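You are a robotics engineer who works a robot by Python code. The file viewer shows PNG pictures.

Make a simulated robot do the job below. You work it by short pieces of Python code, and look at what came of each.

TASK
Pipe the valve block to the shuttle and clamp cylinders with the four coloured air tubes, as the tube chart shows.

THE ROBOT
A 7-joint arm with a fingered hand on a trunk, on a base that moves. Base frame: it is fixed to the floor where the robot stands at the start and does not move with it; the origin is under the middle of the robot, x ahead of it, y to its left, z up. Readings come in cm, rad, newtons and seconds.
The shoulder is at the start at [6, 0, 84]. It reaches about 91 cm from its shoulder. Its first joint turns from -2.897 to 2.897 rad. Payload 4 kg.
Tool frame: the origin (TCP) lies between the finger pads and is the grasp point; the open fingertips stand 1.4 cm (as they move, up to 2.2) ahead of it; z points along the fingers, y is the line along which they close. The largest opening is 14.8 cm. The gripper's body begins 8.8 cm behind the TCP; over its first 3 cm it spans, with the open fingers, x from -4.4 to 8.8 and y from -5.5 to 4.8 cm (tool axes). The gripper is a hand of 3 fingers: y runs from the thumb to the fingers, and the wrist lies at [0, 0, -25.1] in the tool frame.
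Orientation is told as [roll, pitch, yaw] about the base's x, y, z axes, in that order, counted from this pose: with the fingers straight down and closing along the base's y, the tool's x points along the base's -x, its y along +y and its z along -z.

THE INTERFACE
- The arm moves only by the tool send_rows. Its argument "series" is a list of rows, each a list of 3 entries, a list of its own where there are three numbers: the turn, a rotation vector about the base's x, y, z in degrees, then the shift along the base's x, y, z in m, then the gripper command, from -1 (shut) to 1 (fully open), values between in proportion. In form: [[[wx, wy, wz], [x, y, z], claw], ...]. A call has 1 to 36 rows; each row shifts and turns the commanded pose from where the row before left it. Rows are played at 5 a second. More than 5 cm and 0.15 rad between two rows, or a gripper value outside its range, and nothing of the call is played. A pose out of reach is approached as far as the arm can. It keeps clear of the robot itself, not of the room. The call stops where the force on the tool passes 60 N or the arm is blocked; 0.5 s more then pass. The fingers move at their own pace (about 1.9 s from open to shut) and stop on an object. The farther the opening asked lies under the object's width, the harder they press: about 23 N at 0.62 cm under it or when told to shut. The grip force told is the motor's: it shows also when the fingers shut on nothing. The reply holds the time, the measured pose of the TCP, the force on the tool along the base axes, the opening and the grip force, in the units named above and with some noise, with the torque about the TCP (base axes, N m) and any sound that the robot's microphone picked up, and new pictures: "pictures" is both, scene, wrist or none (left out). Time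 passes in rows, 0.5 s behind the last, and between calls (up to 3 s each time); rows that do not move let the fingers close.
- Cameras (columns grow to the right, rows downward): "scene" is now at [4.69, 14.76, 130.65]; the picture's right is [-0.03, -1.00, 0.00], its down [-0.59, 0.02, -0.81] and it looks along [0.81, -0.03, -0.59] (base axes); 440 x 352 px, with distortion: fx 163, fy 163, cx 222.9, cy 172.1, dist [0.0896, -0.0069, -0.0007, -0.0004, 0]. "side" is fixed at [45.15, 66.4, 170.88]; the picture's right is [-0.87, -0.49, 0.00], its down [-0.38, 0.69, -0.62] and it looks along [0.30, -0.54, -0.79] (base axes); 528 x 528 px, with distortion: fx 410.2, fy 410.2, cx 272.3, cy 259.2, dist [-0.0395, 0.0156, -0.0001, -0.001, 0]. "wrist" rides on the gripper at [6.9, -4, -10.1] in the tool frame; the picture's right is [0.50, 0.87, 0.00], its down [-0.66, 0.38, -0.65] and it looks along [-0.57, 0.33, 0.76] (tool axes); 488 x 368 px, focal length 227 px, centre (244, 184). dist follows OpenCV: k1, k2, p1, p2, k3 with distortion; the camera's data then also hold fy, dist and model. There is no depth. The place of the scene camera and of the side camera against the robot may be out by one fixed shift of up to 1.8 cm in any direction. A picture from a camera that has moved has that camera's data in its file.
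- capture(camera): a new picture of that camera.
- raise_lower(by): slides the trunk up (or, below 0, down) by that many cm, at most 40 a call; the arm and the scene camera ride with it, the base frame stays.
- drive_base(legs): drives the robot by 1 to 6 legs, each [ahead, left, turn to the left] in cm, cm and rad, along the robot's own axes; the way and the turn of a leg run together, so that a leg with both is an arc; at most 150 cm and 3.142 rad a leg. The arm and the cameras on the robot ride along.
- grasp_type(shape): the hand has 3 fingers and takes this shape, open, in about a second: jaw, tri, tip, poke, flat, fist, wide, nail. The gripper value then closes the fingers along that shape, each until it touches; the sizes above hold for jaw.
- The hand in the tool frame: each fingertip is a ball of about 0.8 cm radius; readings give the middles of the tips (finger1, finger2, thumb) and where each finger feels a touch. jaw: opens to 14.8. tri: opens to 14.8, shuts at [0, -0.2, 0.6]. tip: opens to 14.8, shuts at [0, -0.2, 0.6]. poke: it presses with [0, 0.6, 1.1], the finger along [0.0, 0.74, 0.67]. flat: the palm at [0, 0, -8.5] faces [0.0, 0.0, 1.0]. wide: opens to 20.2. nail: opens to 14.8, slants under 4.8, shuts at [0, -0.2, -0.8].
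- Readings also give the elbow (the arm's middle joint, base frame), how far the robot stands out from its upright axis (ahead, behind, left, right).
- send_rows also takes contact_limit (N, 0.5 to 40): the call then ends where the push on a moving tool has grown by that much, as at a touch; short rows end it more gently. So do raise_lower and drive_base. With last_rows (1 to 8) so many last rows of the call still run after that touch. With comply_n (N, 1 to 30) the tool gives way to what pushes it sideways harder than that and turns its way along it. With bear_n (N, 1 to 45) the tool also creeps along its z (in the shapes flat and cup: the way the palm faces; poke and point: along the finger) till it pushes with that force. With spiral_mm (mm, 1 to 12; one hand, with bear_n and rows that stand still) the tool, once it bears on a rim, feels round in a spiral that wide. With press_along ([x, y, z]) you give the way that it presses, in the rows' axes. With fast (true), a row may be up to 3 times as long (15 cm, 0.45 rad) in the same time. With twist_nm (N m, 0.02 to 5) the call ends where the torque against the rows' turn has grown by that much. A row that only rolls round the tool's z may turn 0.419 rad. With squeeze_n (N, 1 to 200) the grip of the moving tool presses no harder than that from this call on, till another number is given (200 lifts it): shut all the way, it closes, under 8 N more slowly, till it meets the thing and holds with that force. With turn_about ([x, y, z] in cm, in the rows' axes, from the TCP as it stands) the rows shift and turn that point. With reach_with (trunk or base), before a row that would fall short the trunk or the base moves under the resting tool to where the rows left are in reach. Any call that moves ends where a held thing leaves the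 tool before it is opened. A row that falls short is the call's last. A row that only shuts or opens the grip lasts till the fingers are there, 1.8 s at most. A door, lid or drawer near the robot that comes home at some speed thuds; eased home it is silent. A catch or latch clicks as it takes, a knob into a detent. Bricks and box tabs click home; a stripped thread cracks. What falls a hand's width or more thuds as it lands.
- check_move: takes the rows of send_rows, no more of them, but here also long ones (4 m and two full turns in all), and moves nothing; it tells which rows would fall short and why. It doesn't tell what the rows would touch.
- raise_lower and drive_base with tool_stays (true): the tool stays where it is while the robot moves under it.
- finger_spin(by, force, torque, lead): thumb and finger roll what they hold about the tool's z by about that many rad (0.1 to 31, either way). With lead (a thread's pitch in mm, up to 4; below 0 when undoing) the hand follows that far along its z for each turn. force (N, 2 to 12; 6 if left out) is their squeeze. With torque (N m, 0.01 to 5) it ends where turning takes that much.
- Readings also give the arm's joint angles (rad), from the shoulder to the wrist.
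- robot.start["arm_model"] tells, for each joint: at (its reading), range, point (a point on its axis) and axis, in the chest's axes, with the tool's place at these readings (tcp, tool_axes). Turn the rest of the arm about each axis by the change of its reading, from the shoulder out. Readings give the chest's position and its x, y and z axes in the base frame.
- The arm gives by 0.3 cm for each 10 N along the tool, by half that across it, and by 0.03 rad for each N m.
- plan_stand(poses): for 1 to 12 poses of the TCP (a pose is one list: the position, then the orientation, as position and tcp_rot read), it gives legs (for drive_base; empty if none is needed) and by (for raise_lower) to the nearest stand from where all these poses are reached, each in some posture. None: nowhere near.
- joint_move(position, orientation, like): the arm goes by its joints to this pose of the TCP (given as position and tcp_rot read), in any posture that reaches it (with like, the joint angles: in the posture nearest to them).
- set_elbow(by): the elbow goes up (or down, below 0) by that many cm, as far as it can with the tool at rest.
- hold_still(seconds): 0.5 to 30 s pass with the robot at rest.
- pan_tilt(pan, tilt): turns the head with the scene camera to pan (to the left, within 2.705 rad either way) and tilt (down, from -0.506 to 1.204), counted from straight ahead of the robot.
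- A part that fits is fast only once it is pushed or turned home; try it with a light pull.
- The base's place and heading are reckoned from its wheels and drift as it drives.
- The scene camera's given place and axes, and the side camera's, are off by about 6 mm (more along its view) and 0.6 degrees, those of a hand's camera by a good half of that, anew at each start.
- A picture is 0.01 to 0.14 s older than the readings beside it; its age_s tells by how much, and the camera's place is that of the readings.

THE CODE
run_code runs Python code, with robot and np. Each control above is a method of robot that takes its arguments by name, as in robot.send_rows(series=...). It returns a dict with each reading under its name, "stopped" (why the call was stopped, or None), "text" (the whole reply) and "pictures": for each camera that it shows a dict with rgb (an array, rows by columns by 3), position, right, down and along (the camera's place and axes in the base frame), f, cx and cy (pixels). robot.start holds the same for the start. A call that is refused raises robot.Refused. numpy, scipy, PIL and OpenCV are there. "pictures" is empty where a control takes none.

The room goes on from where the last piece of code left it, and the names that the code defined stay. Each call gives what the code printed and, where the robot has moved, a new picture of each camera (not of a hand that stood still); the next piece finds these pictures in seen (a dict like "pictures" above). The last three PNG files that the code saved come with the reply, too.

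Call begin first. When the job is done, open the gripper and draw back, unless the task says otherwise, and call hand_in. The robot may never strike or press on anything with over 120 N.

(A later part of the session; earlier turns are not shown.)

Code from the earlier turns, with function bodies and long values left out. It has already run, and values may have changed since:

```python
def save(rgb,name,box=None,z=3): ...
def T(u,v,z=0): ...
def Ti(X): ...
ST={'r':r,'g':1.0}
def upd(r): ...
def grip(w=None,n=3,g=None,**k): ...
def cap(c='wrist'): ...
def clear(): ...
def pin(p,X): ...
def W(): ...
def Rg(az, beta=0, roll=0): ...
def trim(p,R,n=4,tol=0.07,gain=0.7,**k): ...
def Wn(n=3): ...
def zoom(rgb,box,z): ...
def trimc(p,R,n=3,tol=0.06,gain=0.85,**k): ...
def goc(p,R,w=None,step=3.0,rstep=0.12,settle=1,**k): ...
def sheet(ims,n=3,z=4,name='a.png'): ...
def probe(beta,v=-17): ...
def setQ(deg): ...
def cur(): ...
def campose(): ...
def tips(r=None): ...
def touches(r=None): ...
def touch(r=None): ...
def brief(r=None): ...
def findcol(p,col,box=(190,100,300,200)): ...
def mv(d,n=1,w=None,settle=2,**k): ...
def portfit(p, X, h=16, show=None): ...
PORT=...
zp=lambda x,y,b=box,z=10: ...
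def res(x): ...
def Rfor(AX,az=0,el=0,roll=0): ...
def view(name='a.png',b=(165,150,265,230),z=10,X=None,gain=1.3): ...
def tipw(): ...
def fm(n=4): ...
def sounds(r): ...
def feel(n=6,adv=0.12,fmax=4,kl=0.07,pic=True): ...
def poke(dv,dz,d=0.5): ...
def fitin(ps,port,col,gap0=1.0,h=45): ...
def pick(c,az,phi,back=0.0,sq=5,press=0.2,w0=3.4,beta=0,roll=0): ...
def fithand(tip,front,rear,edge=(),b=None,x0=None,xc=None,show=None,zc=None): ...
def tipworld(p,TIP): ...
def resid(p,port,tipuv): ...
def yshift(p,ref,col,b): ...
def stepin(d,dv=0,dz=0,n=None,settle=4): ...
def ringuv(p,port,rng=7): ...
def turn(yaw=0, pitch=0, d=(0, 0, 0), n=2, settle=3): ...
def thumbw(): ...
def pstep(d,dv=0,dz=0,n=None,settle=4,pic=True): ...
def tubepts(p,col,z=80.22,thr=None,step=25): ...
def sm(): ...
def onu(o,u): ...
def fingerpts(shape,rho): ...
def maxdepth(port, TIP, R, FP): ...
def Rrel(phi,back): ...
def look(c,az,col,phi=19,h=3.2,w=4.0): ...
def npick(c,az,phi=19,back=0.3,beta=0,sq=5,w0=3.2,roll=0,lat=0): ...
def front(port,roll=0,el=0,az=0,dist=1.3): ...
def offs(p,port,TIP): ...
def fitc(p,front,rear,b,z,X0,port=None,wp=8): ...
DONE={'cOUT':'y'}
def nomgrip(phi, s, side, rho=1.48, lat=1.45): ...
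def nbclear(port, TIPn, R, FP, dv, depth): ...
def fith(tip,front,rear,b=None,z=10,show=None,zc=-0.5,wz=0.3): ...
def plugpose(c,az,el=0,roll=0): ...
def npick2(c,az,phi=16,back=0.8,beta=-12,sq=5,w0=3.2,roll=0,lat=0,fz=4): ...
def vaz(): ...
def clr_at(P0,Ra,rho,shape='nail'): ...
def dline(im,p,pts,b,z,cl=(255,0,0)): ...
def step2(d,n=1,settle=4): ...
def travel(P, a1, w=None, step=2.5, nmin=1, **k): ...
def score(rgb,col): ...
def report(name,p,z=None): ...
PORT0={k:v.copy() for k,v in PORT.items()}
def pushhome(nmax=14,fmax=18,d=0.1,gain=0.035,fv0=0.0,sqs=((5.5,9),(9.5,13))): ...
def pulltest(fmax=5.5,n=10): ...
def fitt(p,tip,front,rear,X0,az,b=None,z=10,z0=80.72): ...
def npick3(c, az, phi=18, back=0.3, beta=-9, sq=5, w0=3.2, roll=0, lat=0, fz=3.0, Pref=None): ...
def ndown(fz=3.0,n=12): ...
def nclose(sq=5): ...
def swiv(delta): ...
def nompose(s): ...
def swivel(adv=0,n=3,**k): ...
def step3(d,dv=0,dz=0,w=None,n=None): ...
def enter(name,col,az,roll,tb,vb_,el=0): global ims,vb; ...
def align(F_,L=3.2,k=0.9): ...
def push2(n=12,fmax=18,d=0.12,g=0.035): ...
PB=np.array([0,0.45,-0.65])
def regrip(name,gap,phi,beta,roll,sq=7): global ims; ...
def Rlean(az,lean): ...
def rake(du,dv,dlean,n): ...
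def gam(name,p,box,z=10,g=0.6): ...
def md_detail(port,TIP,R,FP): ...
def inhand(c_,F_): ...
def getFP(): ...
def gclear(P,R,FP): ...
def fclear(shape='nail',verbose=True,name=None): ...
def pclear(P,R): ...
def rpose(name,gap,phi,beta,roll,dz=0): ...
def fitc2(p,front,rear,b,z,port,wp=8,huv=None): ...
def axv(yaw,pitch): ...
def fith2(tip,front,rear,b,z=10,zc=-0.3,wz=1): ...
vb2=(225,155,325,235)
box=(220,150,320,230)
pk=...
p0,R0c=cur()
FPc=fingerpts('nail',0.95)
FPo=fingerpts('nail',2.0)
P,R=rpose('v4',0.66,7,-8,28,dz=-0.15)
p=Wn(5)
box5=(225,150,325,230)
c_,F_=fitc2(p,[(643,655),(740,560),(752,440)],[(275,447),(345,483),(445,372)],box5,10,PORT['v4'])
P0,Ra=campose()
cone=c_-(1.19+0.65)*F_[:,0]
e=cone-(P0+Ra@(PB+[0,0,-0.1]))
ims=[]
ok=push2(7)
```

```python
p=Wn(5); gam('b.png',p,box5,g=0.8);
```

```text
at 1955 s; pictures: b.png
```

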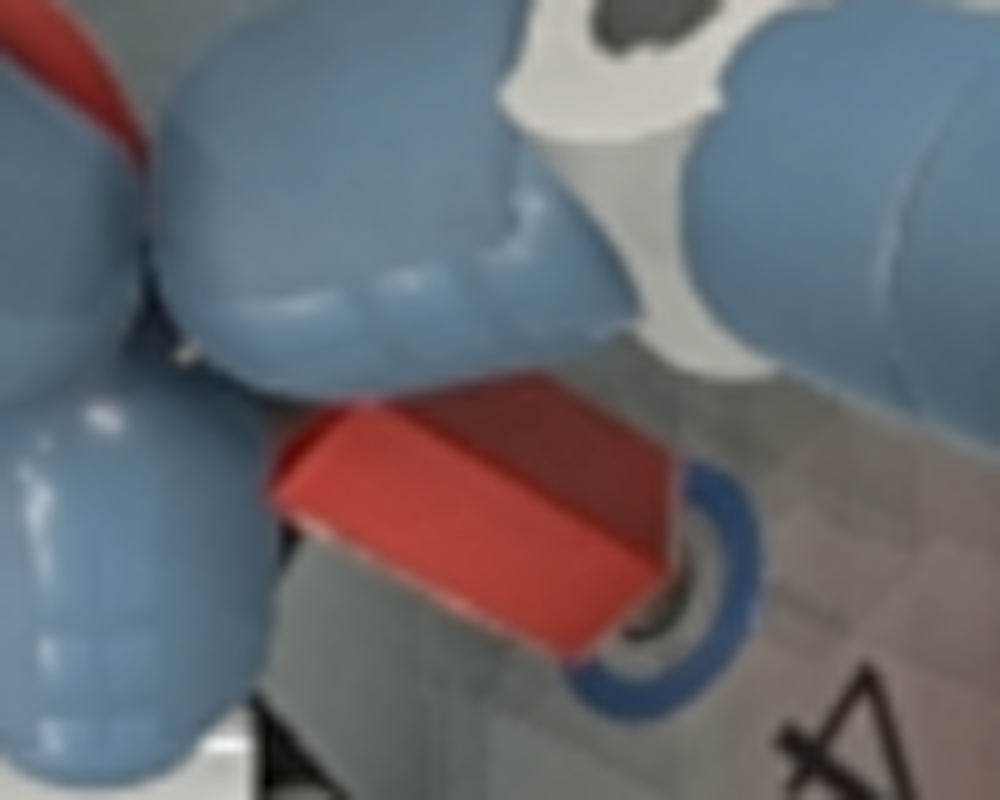

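```python
c_,F_=fitc2(p,[(568,665),(668,575),(678,452)],[(272,497),(365,395)],box5,10,PORT['v4']); dv,dz=align(F_); print(dv,dz)
ims=[]
F=step3(0.08,float(np.clip(dv*0.7,-.15,.15)),float(np.clip(dz*0.5,-.1,.1)))
ok=bool(sounds(ST['r'])) or push2(7,fmax=19,g=0.02); print(ok); touch(); fclear()
if ok:
    for i in range(2):
        F=step3(0.1,0,0)
        if F[0]<-14.5: break
    fclear()
sheet(ims[-6:],3,1)
```

```text
c [ 81.87 -22.08  84.27] az,el,roll [-4.74  0.57 18.48] range -0.17 rms 0.29 gap 0.72 port [ 83.77 -22.28  84.28]
-0.23812303718154365 0.028869490119480586
step 0.08 -0.15 0.01 F [-9.98  0.01  0.11] w 0.47 ff 6.3 [] xx- 
step 0.12 0.00 0.00 F [-11.13   0.29   0.15] w 0.48 ff 6.5 [] xx- 
step 0.12 0.00 0.00 F [-12.53  -0.34   0.76] w 0.45 ff 5.9 [] xx- 
step 0.12 0.00 0.02 F [-13.34  -0.54   0.39] w 0.46 ff 6.7 [] xx- 
step 0.12 -0.01 0.00 F [-9.78 -0.5   0.61] w 0.46 ff 6.8 ['heard: snap'] xx- 
True
   tips [[0.89, 0.23, -0.84], [-0.78, -0.12, -1.1], [0.03, -1.16, -0.77]] touch [[0.46, 0.2, -0.68], [-0.29, -0.03, -0.56], None]
[(1.07, 0, 11, array([ 82.07, -20.51,  87.27])), (0.53, 0, 10, array([ 82.66, -25.68,  84.2 ])), (3.57, 0, 0, array([ 79.7 , -22.83,  84.11]))]
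step 0.10 0.00 0.00 F [-11.21  -0.48   0.55] w 0.46 ff 6.2 [] xx- 
step 0.10 0.00 0.00 F [-13.55  -0.26   0.38] w 0.46 ff 6.7 [] xx- 
[(0.92, 0, 11, array([ 82.23, -20.63,  87.38])), (0.42, 0, 10, array([ 82.81, -25.8 ,  84.32])), (3.41, 0, 0, array([ 79.86, -22.95,  84.22]))]
at 1963 s; pictures: scene, wrist, side, a.png
```

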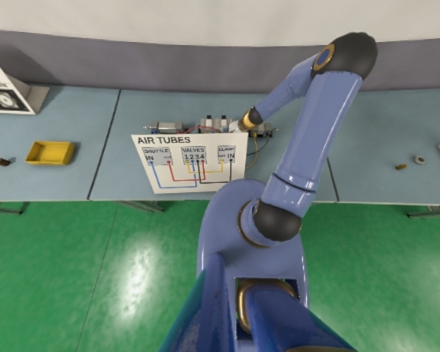

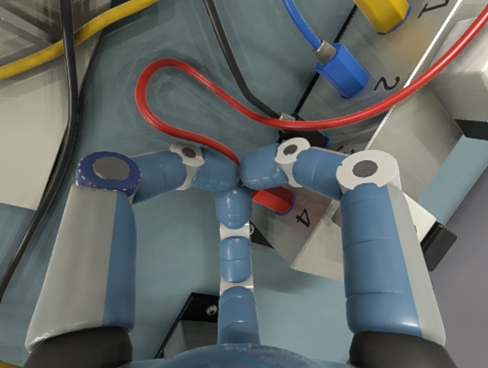

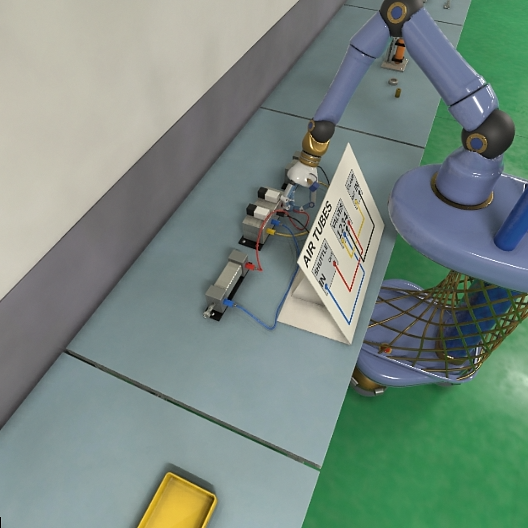

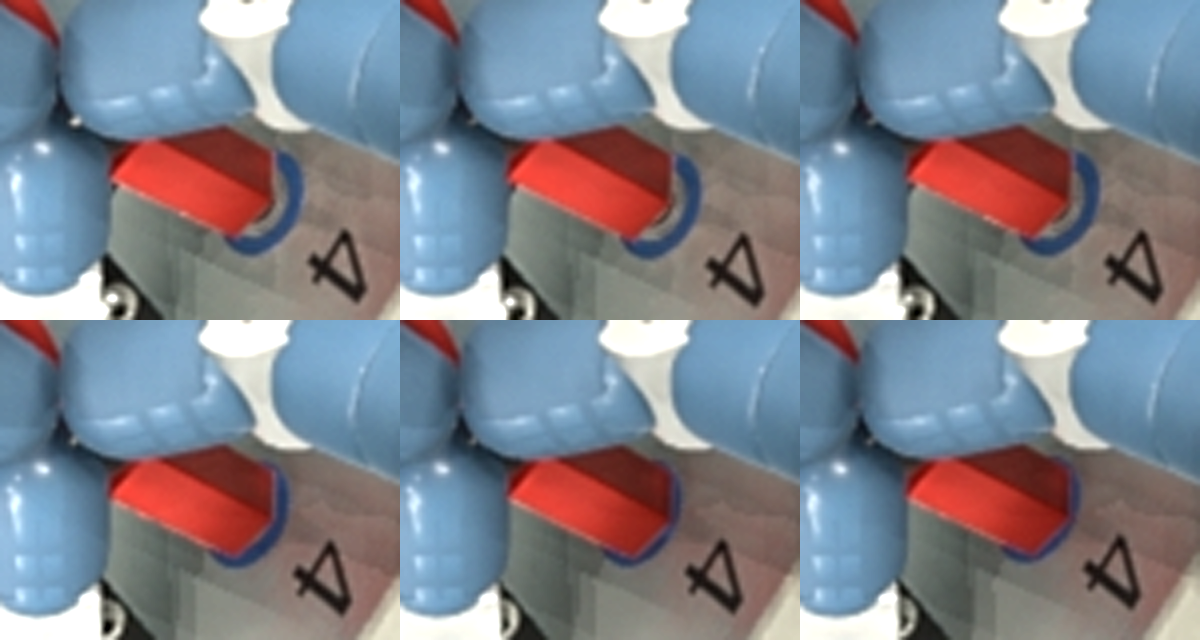

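```python
r=mv(T(-0.85,0,0),4,settle=3); brief()
r=grip(1.5,n=3); r=mv(T(-0.4,0,0),2,w=2.2,settle=3); brief(); touch(); fclear(); print(clear())
p=Wn(4); gam('b.png',p,box5,g=0.8); DONE['v4']='r'
pp_,R=cur(); r=mv(-R[:,2]*3,6,contact_limit=3); brief(); print(clear())
r=mv([0,0,3]+T(0.6,0,0),4,contact_limit=3); brief(); print(clear()); fclear()
```

```text
uvz [ 80.4  -21.78  83.51] F [-0.23 -1.08  2.16] w 0.37 ff 2.6 clr 8.6 []
uvz [ 80.12 -21.92  83.49] F [ 0.07 -0.45 -0.34] w 2.21 ff 0.0 clr 8.5 []
   tips [[1.59, 1.06, -0.89], [-1.58, 0.92, -0.8], [-0.04, -1.97, -0.84]] touch [None, None, None]
[(1.39, 0, 10, array([ 81.75, -19.94,  87.25])), (0.84, 0, 8, array([ 82.54, -26.19,  83.66])), (4.98, 0, 0, array([ 78.29, -22.97,  83.93]))]
[np.float64(27.4), np.float64(8.5), np.float64(8.9)]
uvz [ 79.79 -23.18  86.06] F [0.09 0.21 0.23] w 2.1 ff 0.1 clr 8.9 []
[np.float64(28.8), np.float64(9.4), np.float64(8.9)]
uvz [ 80.27 -23.08  89.12] F [0.05 0.05 0.  ] w 2.1 ff 0.0 clr 9.2 []
[np.float64(29.6), np.float64(10.8), np.float64(9.2)]
[(2.8, 2, 3, array([ 81.34, -22.19,  91.51])), (2.41, 0, 5, array([ 82.17, -26.8 ,  89.38])), (5.34, 0, 0, array([ 78.46, -24.31,  89.64]))]
at 1972 s; pictures: scene, wrist, side, b.png
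```

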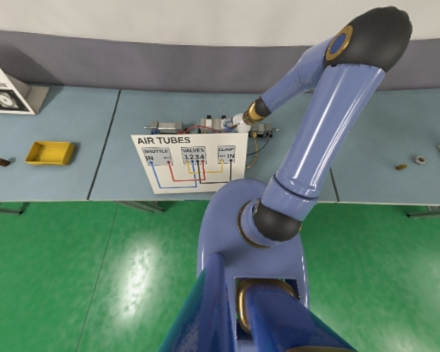

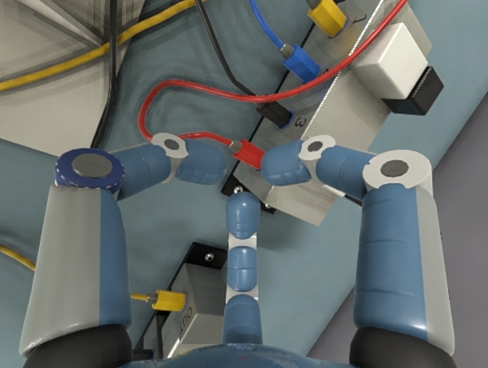

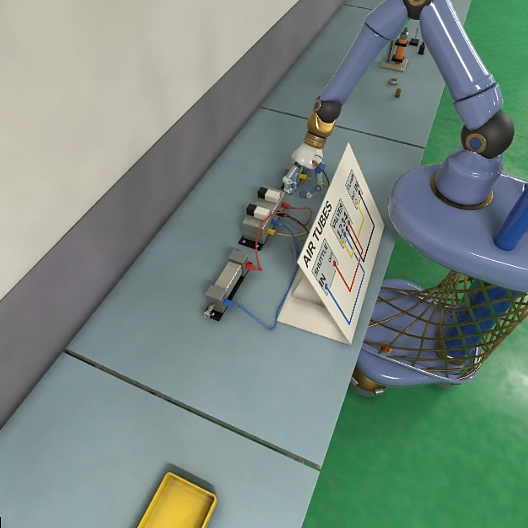

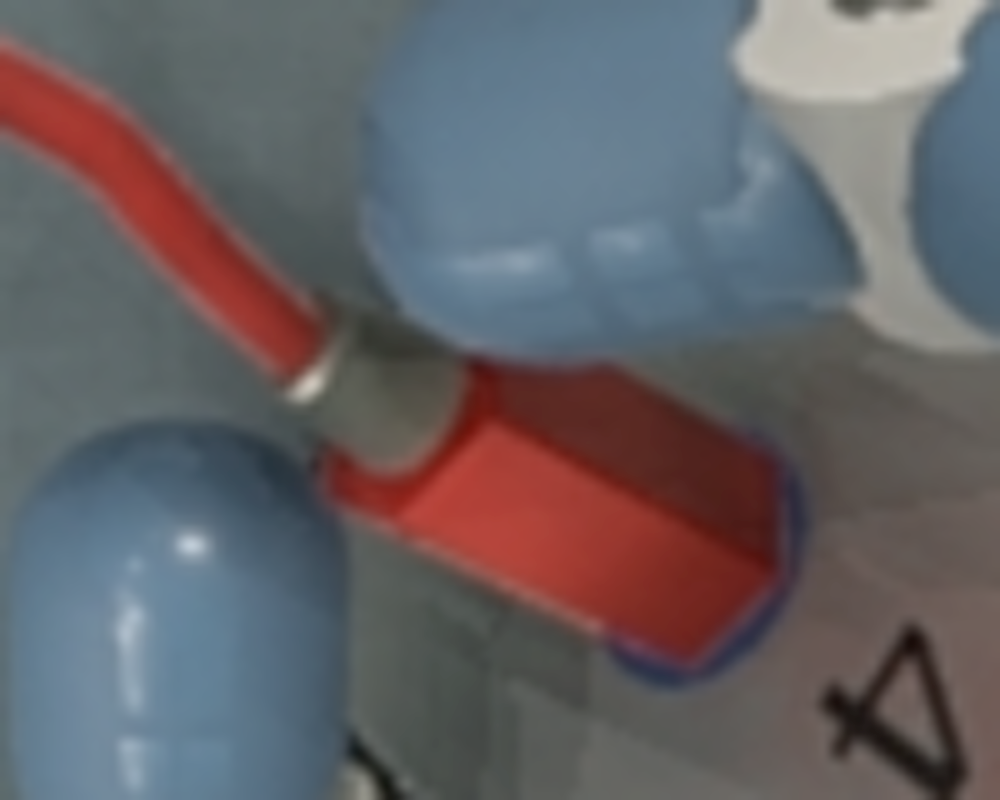

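```python
r=mv([0,0,6]+T(1.5,0,0),5,contact_limit=3); brief()
r=goc(T(83,-28,97),Rg(-30),w=5,step=1.5,rstep=0.08,settle=2,contact_limit=3); brief(); print(clear())
shots={}
for nm,v,z in(('clamp',-46,93),('mid',-28,97),('valve',-23,95.5)):
    r=goc(T(83,v,z),Rg(-30),step=2,settle=3,contact_limit=3); brief(); shots[nm]=Wn(5)
    assert not r['stopped']
def crop(p,X,h=24,z=8):
    uv=pin(p,X)[0]; b=(int(uv[0])-h,int(uv[1])-h,int(uv[0])+h,int(uv[1])+h)
    if min(b)<0: print('off',uv); return np.zeros((2*h*z,2*h*z,3),np.uint8)
    return gam(None,p,b,z,0.7)
ims=[crop(shots['valve'],T(83,v,84.2)) for v in(-10.7,-14.5,-18.4,-22.2)]+[crop(shots['clamp'],T(83,v,84.2)) for v in(-36.5,-43.4)]
sheet(ims,3,1.2); save(shots['valve']['rgb'],'b.png',None,2)
```

```text
uvz [ 81.76 -23.21  95.23] F [-0.32 -0.26  0.36] w 2.1 ff 0.0 clr 11.1 []
uvz [ 83.01 -27.85  97.07] F [-0.49 -0.13 -0.15] w 4.94 ff 0.0 clr 14.2 []
[np.float64(30.8), np.float64(21.4), np.float64(14.2)]
uvz [ 83.26 -45.82  93.01] F [-0.07  0.05 -0.07] w 4.94 ff 0.0 clr 21.9 []
uvz [ 82.96 -27.99  96.94] F [ 0.16  0.04 -0.37] w 4.94 ff 0.0 clr 14.2 []
uvz [ 83.15 -23.1   95.62] F [-0.1   0.29  0.01] w 4.94 ff 0.1 clr 14.6 []
off [ 241.47 -111.91]
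off [241.49 -23.99]
off [241.25 -51.02]
at 1997 s; pictures: scene, wrist, side, a.png, b.png
```

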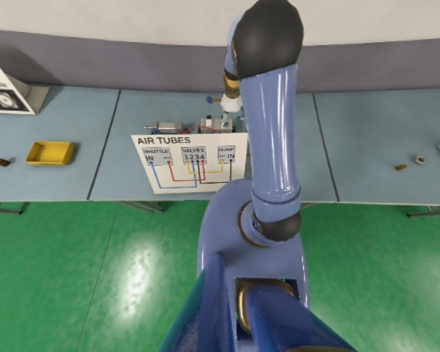

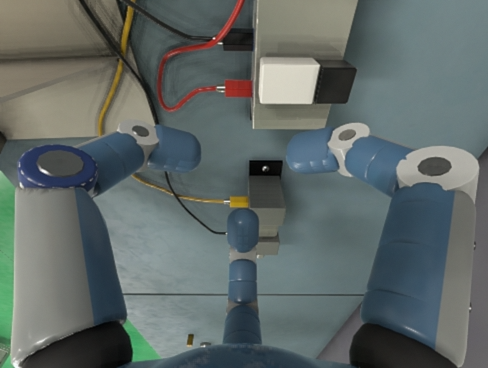

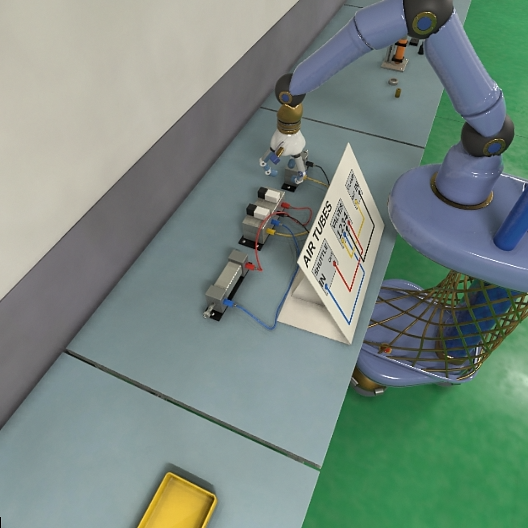

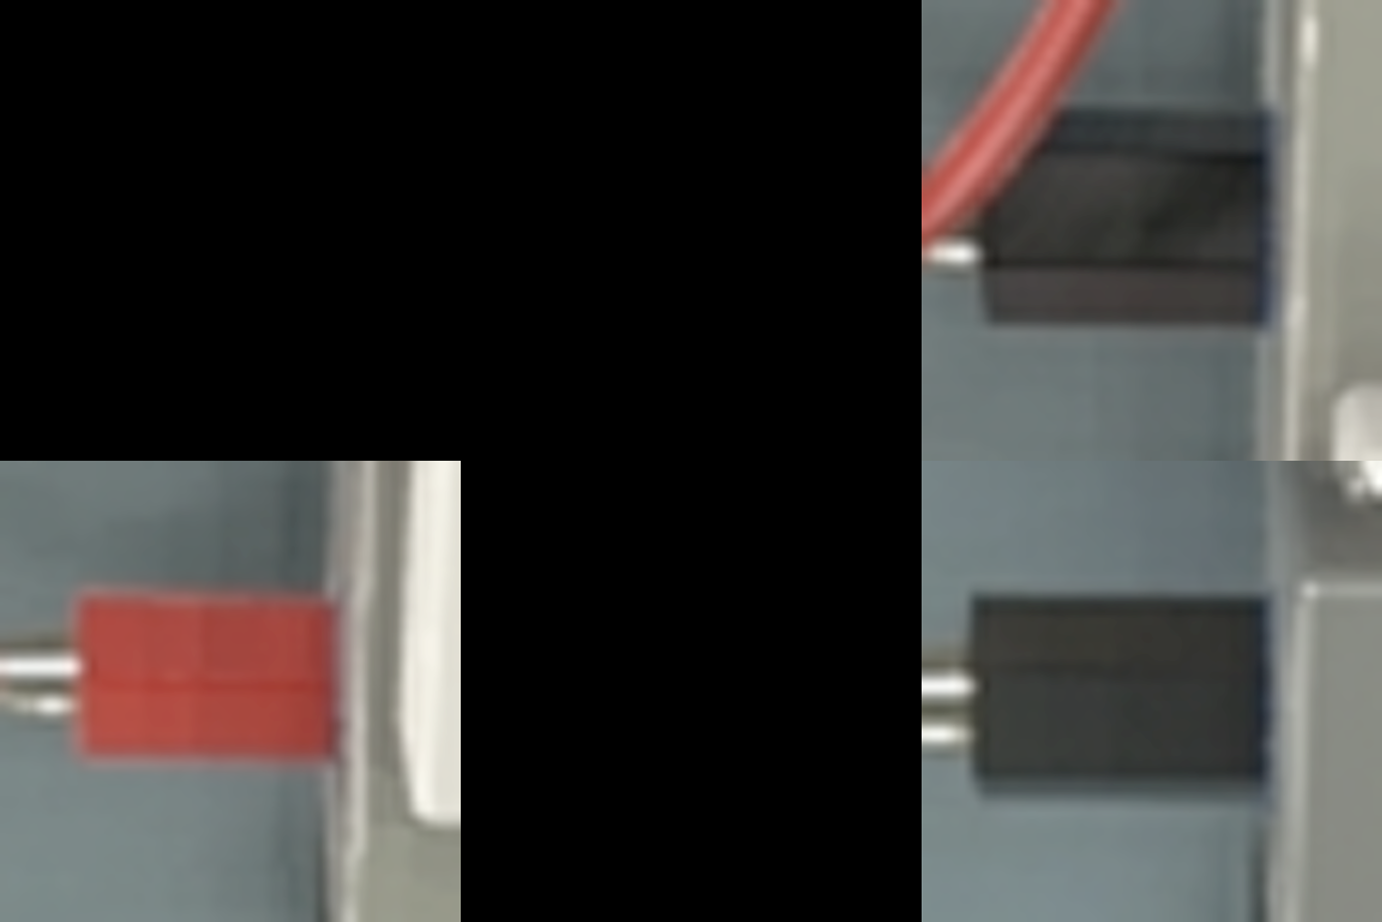

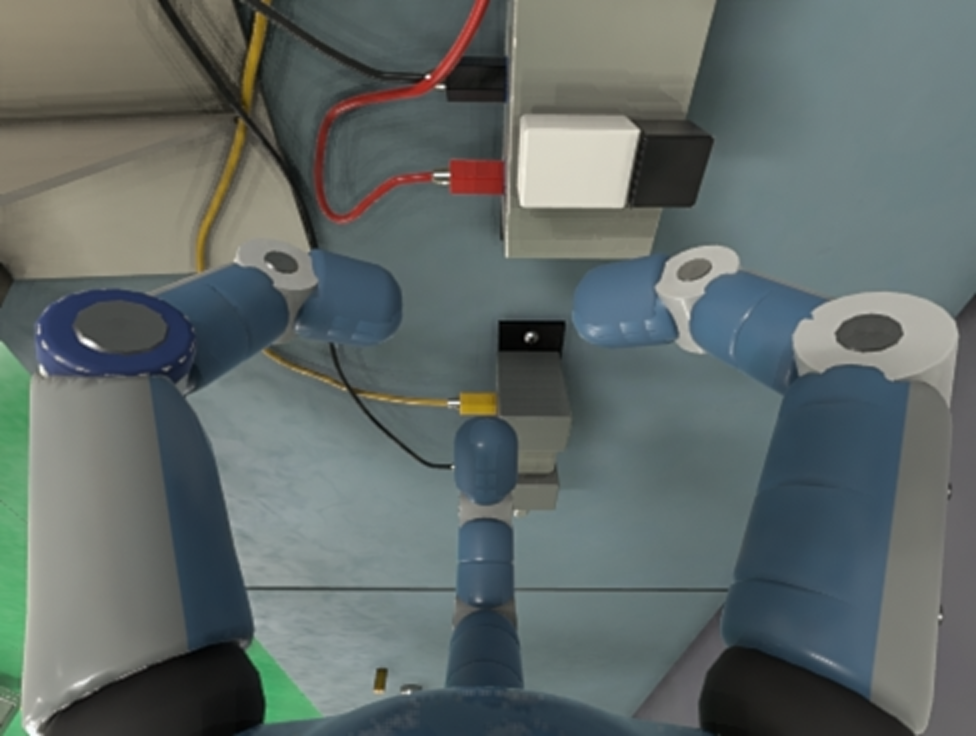

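```python
r=goc(T(83,-35.5,94),Rg(-30),step=2,settle=3,contact_limit=3); brief(); shots['cOUT']=Wn(5)
r=goc(T(85,-33,101),Rg(-30),step=2,settle=2,contact_limit=3)
ax=np.array(ST['r']['chest axes']); ch=np.array(ST['r']['chest position'])
d=T(29.5,-10,0)-ch*[1,1,0]
r=upd(robot.drive_base(legs=[[float(d@ax[0]),float(d@ax[1]),0]],contact_limit=10)); brief(); print(Ti(np.array(r['chest position'])),clear())
for nm,v,z in(('v12',-11.5,97.5),('sOUT',3,96),('sIN',15,94)):
    r=goc(T(83,v,z),Rg(-30),step=2,settle=3,contact_limit=3); brief(); shots[nm]=Wn(5)
    assert not r['stopped']
ims=[crop(shots['v12'],T(83,v,84.2)) for v in(-11,-14.8)]+[crop(shots['cOUT'],T(83,-36.5,84.2)),crop(shots['sOUT'],T(83,2.4,84.2)),crop(shots['sIN'],T(83,14.8,84.2))]
sheet(ims,3,1.2); sheet([shots['v12']['rgb'],shots['sOUT']['rgb']],2,1.5,'b.png')
```

```text
uvz [ 82.69 -35.44  94.09] F [-0.02 -0.27 -0.35] w 4.94 ff 0.1 clr 15.1 []
uvz [ 83.23 -10.   100.84] F [ 0.06  0.6  -0.1 ] w 4.94 ff 0.0 clr 15.3 []
[ 29.55 -10.41 115.5 ] [np.float64(31.6), np.float64(25.0), np.float64(15.3)]
uvz [ 82.8  -11.36  97.47] F [0.19 0.2  0.39] w 4.94 ff 0.1 clr 14.9 []
uvz [83.18  3.37 95.88] F [ 0.04  0.23 -0.04] w 4.94 ff 0.0 clr 15.9 []
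uvz [83.04 15.03 93.92] F [ 0.4  -0.08 -0.22] w 4.94 ff 0.0 clr 16.3 []
at 2026 s; pictures: scene, wrist, side, a.png, b.png
```

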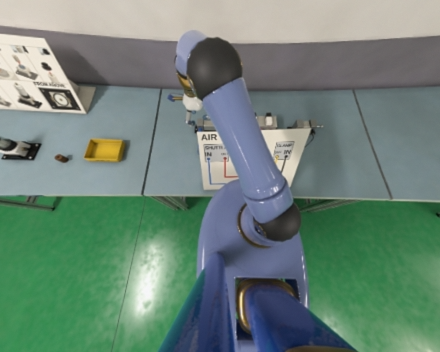

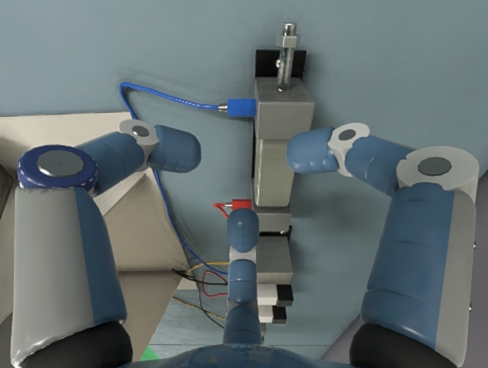

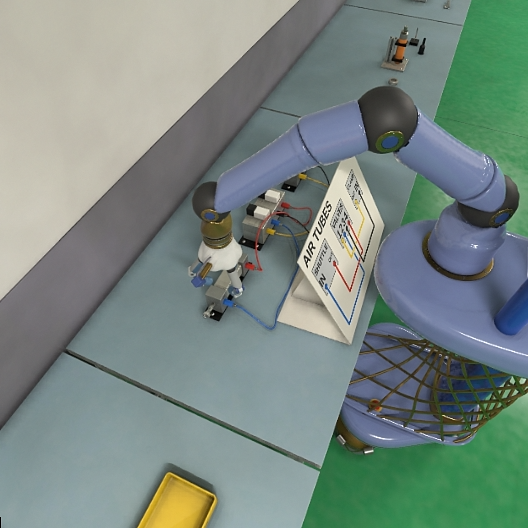

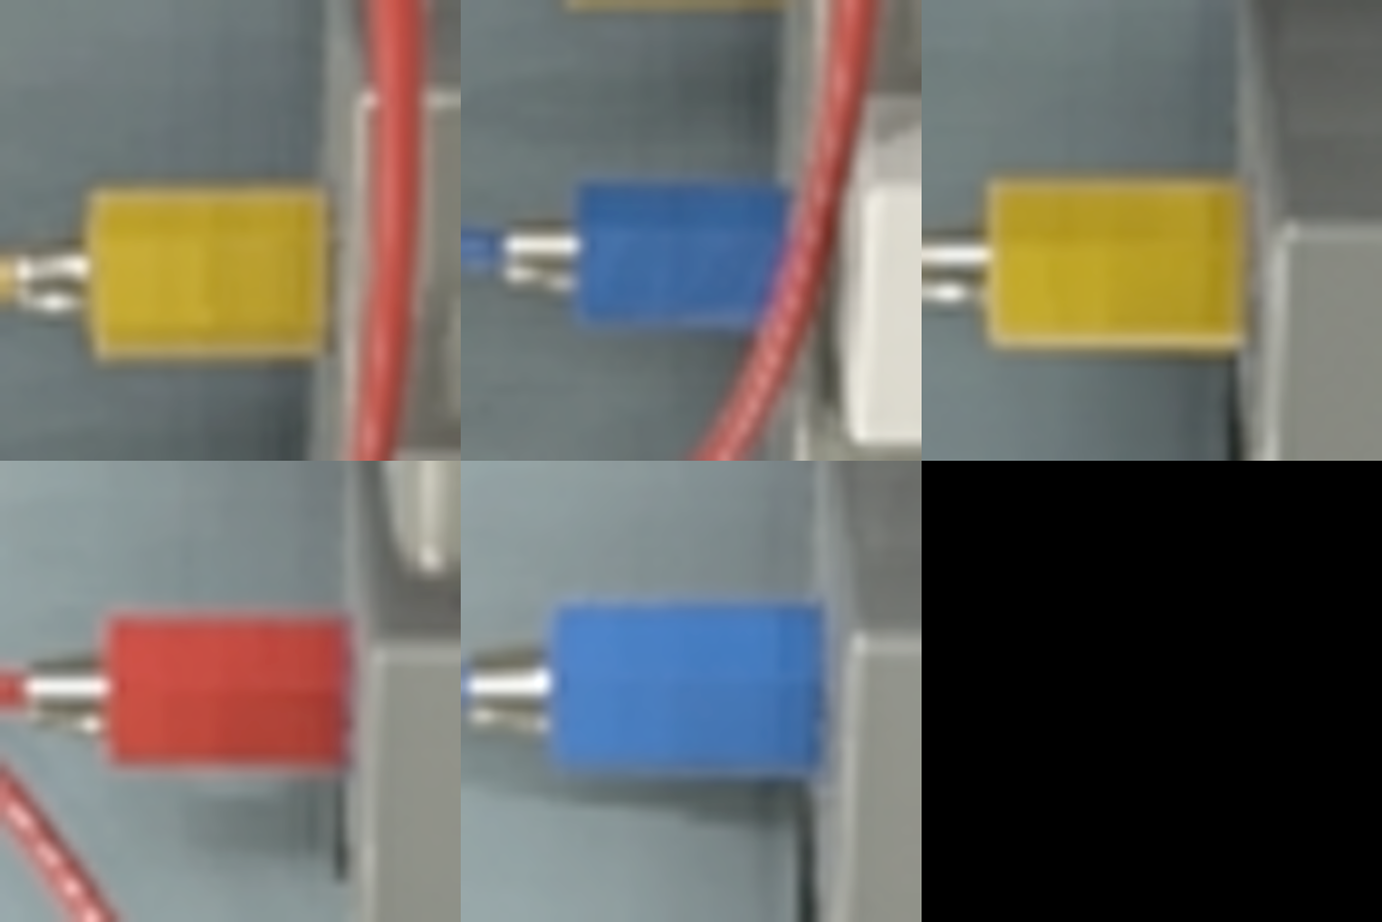

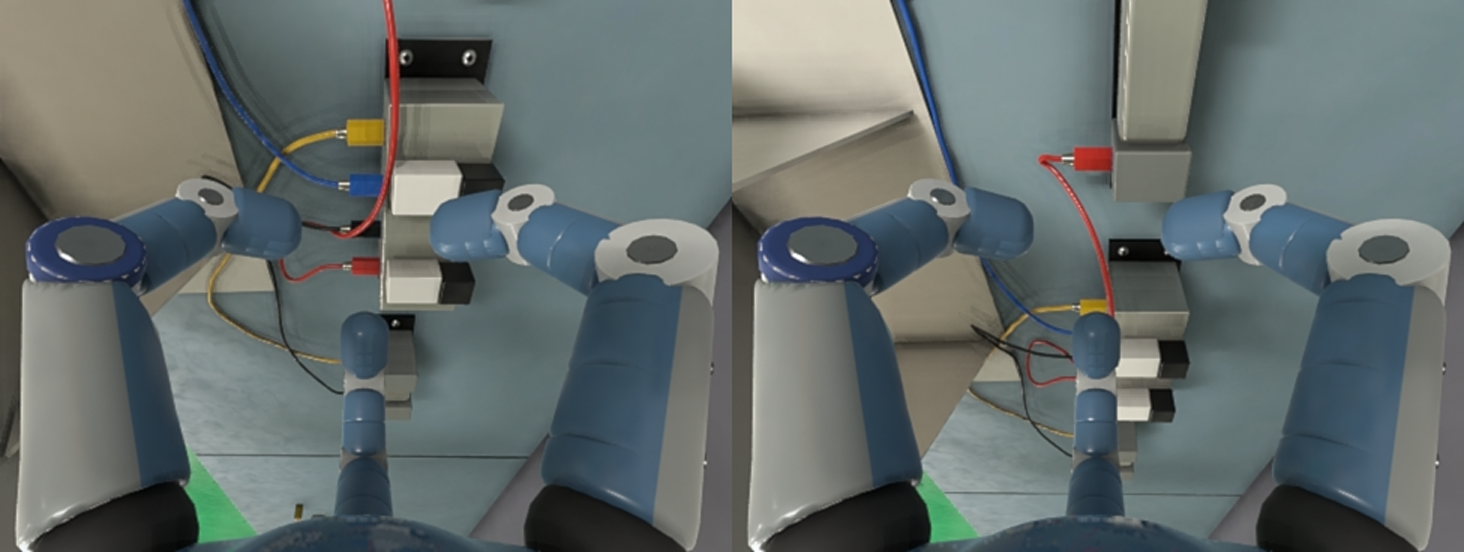

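```python
r=goc(T(84,14,106),Rg(-30),step=2.5,settle=1,contact_limit=5); brief()
r=goc(T(83,14,120),Rg(-30),step=2.5,settle=2,contact_limit=5); brief()
upd(robot.grasp_type(shape='jaw')); ST['g']=1.0; r=grip(g=1.0,n=3); brief()
r=upd(robot.drive_base(legs=[[-15,0,0]],contact_limit=10)); brief(); print(Ti(np.array(r['chest position'])))
r=goc(T(62,24,120),Rg(-30),step=2.5,settle=3,contact_limit=5); brief()
r=upd(robot.hold_still(seconds=3))
s=np.mean([cap('side')['rgb'] for i in range(4)],0).astype(np.uint8); s0=robot.start['pictures']['side']['rgb']
save(np.hstack([s0[120:360,160:400],s[120:360,160:400]]),'a.png',None,3)
sc=np.mean([cap('scene')['rgb'] for i in range(4)],0).astype(np.uint8); save(sc,'b.png',(170,85,330,185),8)
save(np.hstack([s0,s]),'c.png',None,1.4)
```

```text
uvz [ 84.11  13.92 106.36] F [ 0.61  0.04 -0.5 ] w 4.94 ff 0.1 clr 17.3 []
uvz [ 82.77  14.21 119.76] F [-0.1   0.11  0.78] w 4.94 ff 0.0 clr 21.1 []
uvz [ 82.77  14.22 119.75] F [-0.29  0.2  -0.01] w 14.67 ff 0.1 clr 21.1 []
uvz [ 67.86  14.07 119.87] F [-0.1   0.01  0.3 ] w 14.67 ff 0.2 clr 14.0 []
[ 14.47 -10.52 115.48]
uvz [ 61.88  24.04 119.88] F [ 0.14  0.05 -0.02] w 14.67 ff 0.0 clr 18.4 []
at 2051 s; pictures: scene, wrist, side, a.png, b.png, c.png
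```

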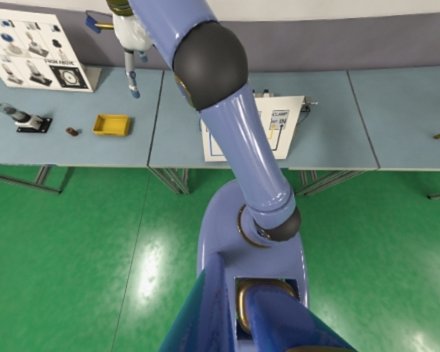

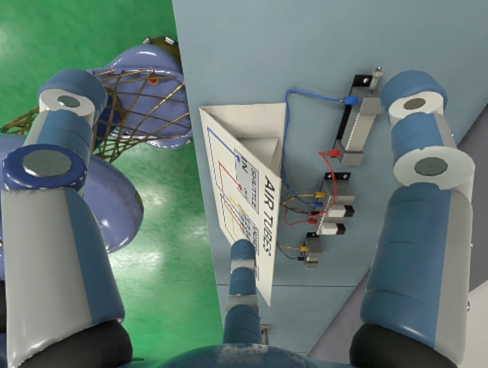

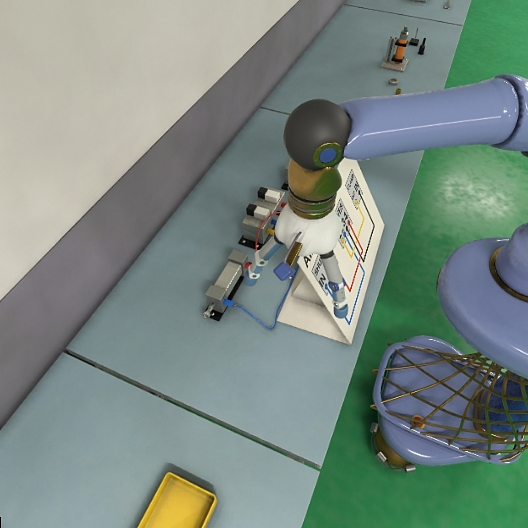

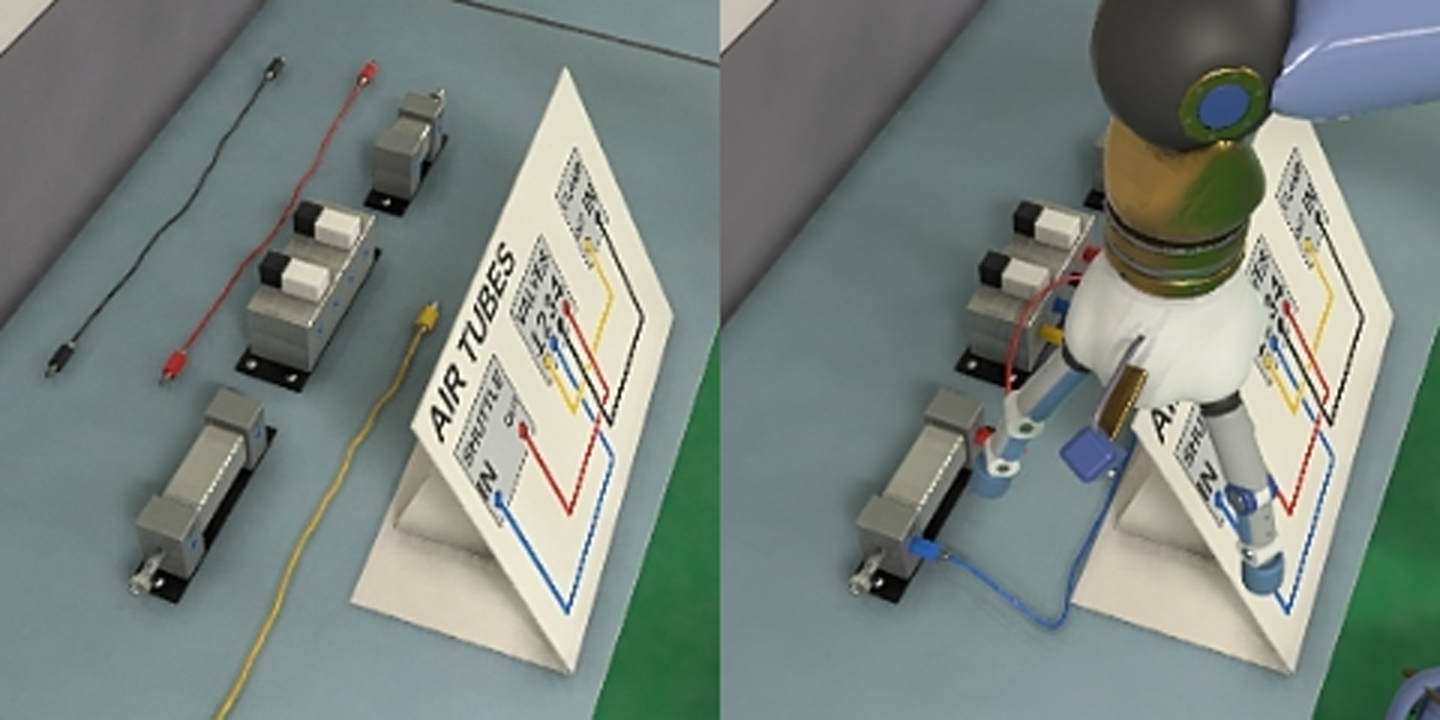

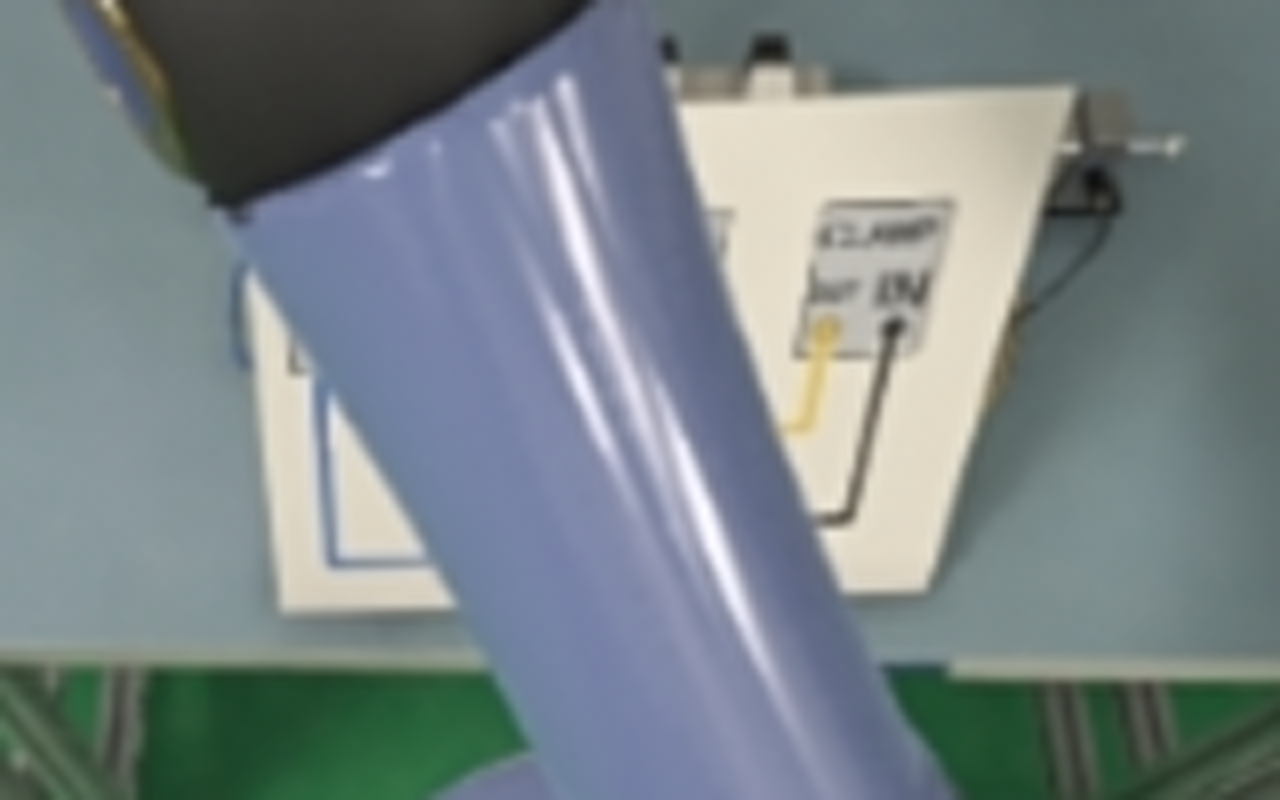

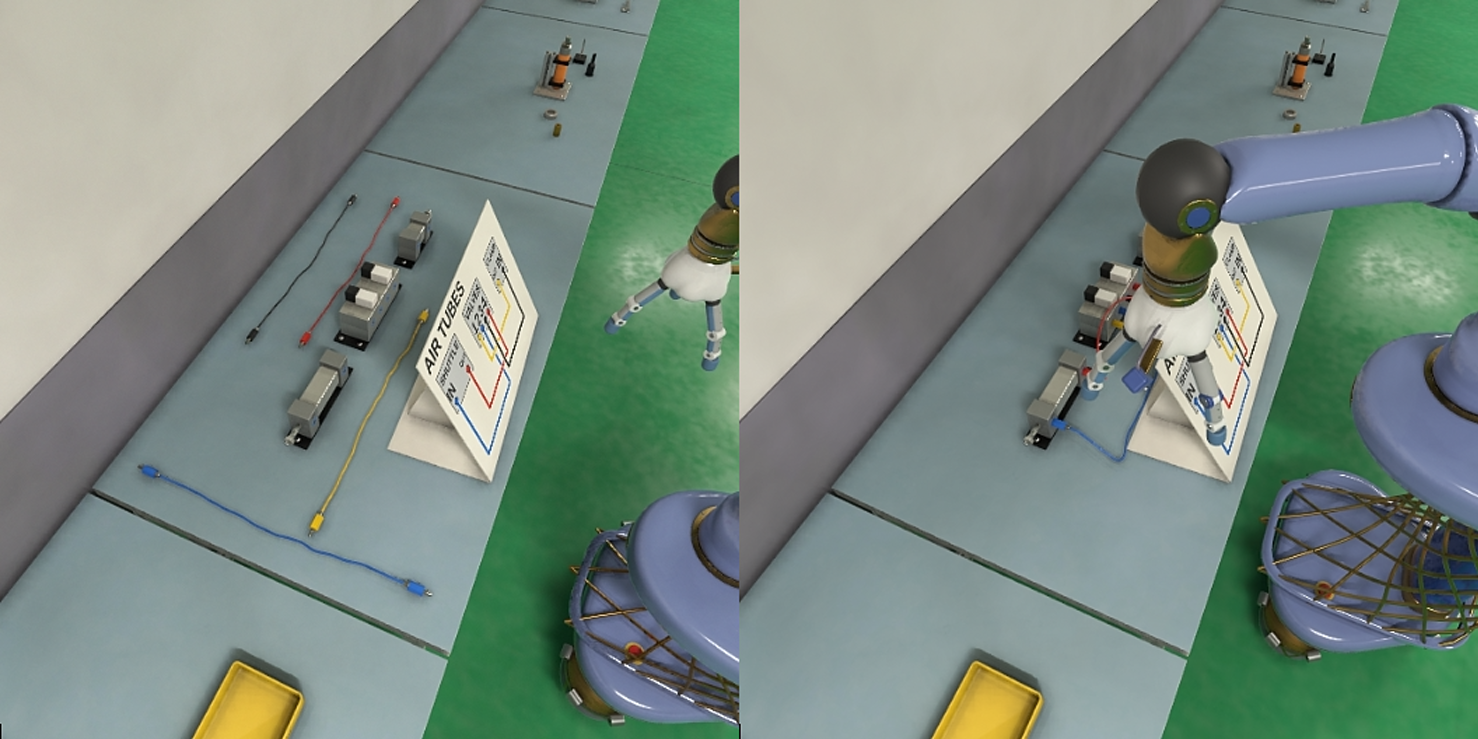

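```python
r=upd(robot.drive_base(legs=[[-16,0,0]],contact_limit=10)); brief(); print(Ti(np.array(r['chest position'])))
r=upd(robot.hold_still(seconds=3))
s=np.mean([cap('side')['rgb'] for i in range(5)],0).astype(np.uint8); save(s,'a.png',(190,135,395,350),5)
```

```text
uvz [ 45.81  24.17 119.88] F [-0.51 -0.05  0.1 ] w 14.67 ff 0.1 clr 27.5 []
[ -1.57 -10.55 115.45]
at 2057 s; pictures: scene, wrist, side, a.png
```

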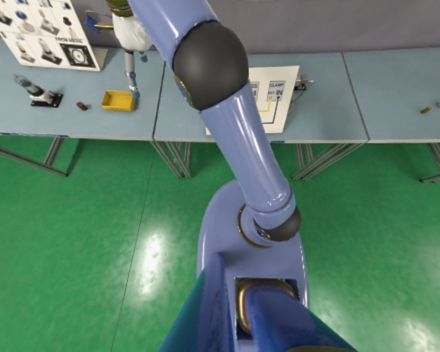

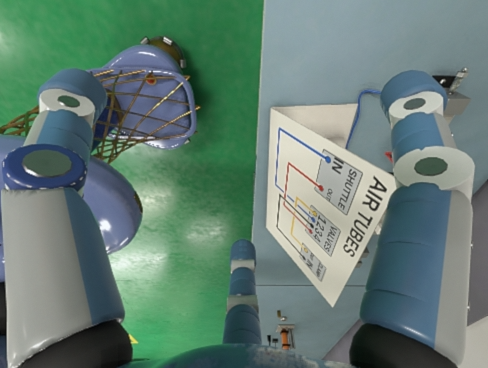

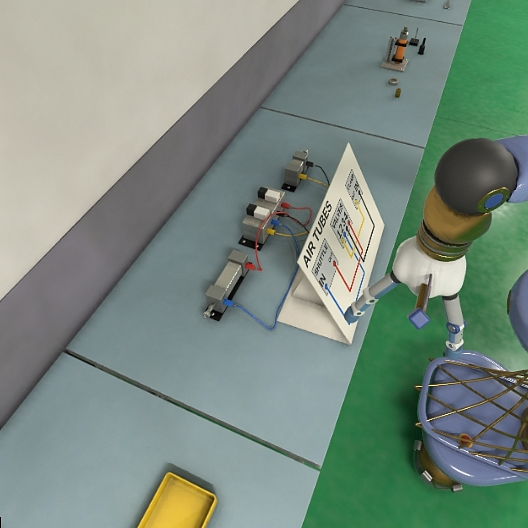

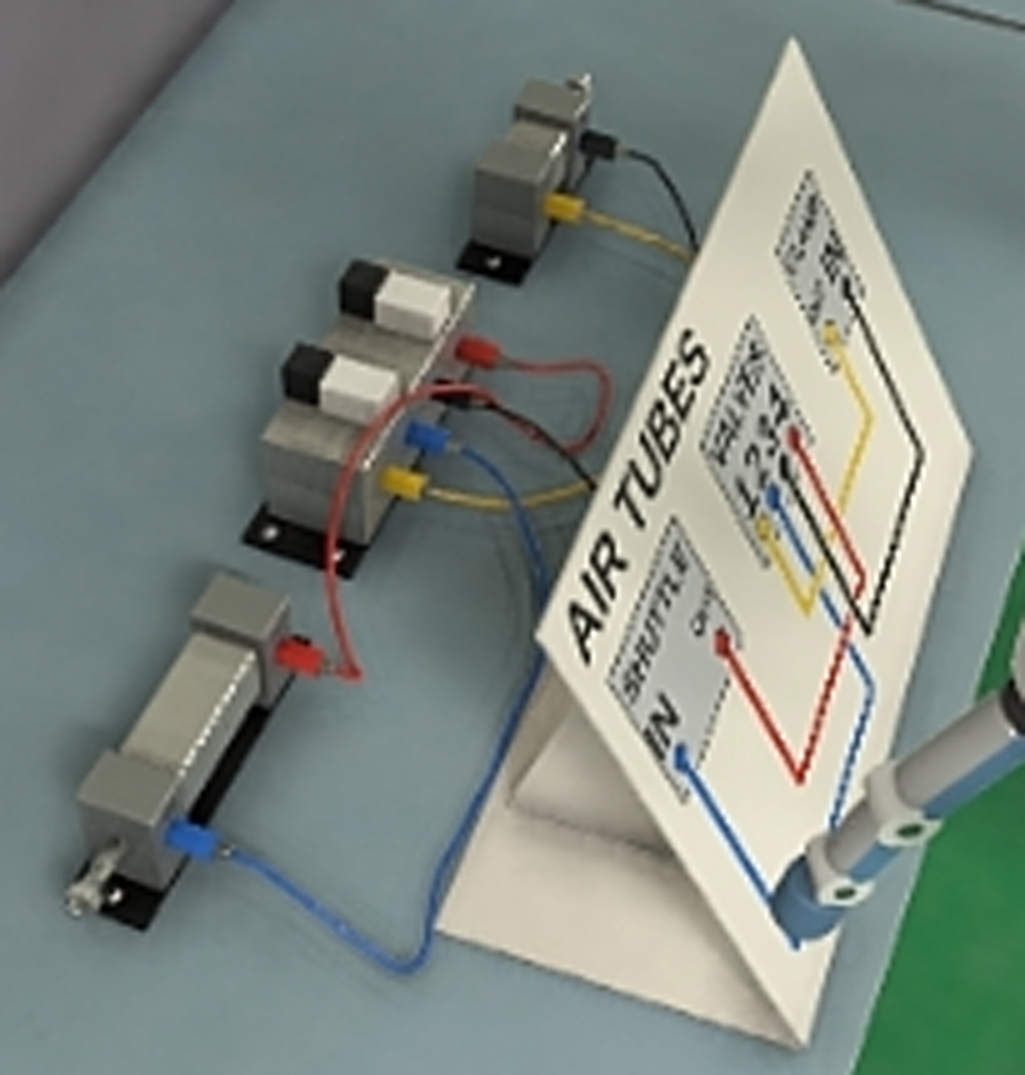

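Request:
hand_in()

```text
Handed in.
```

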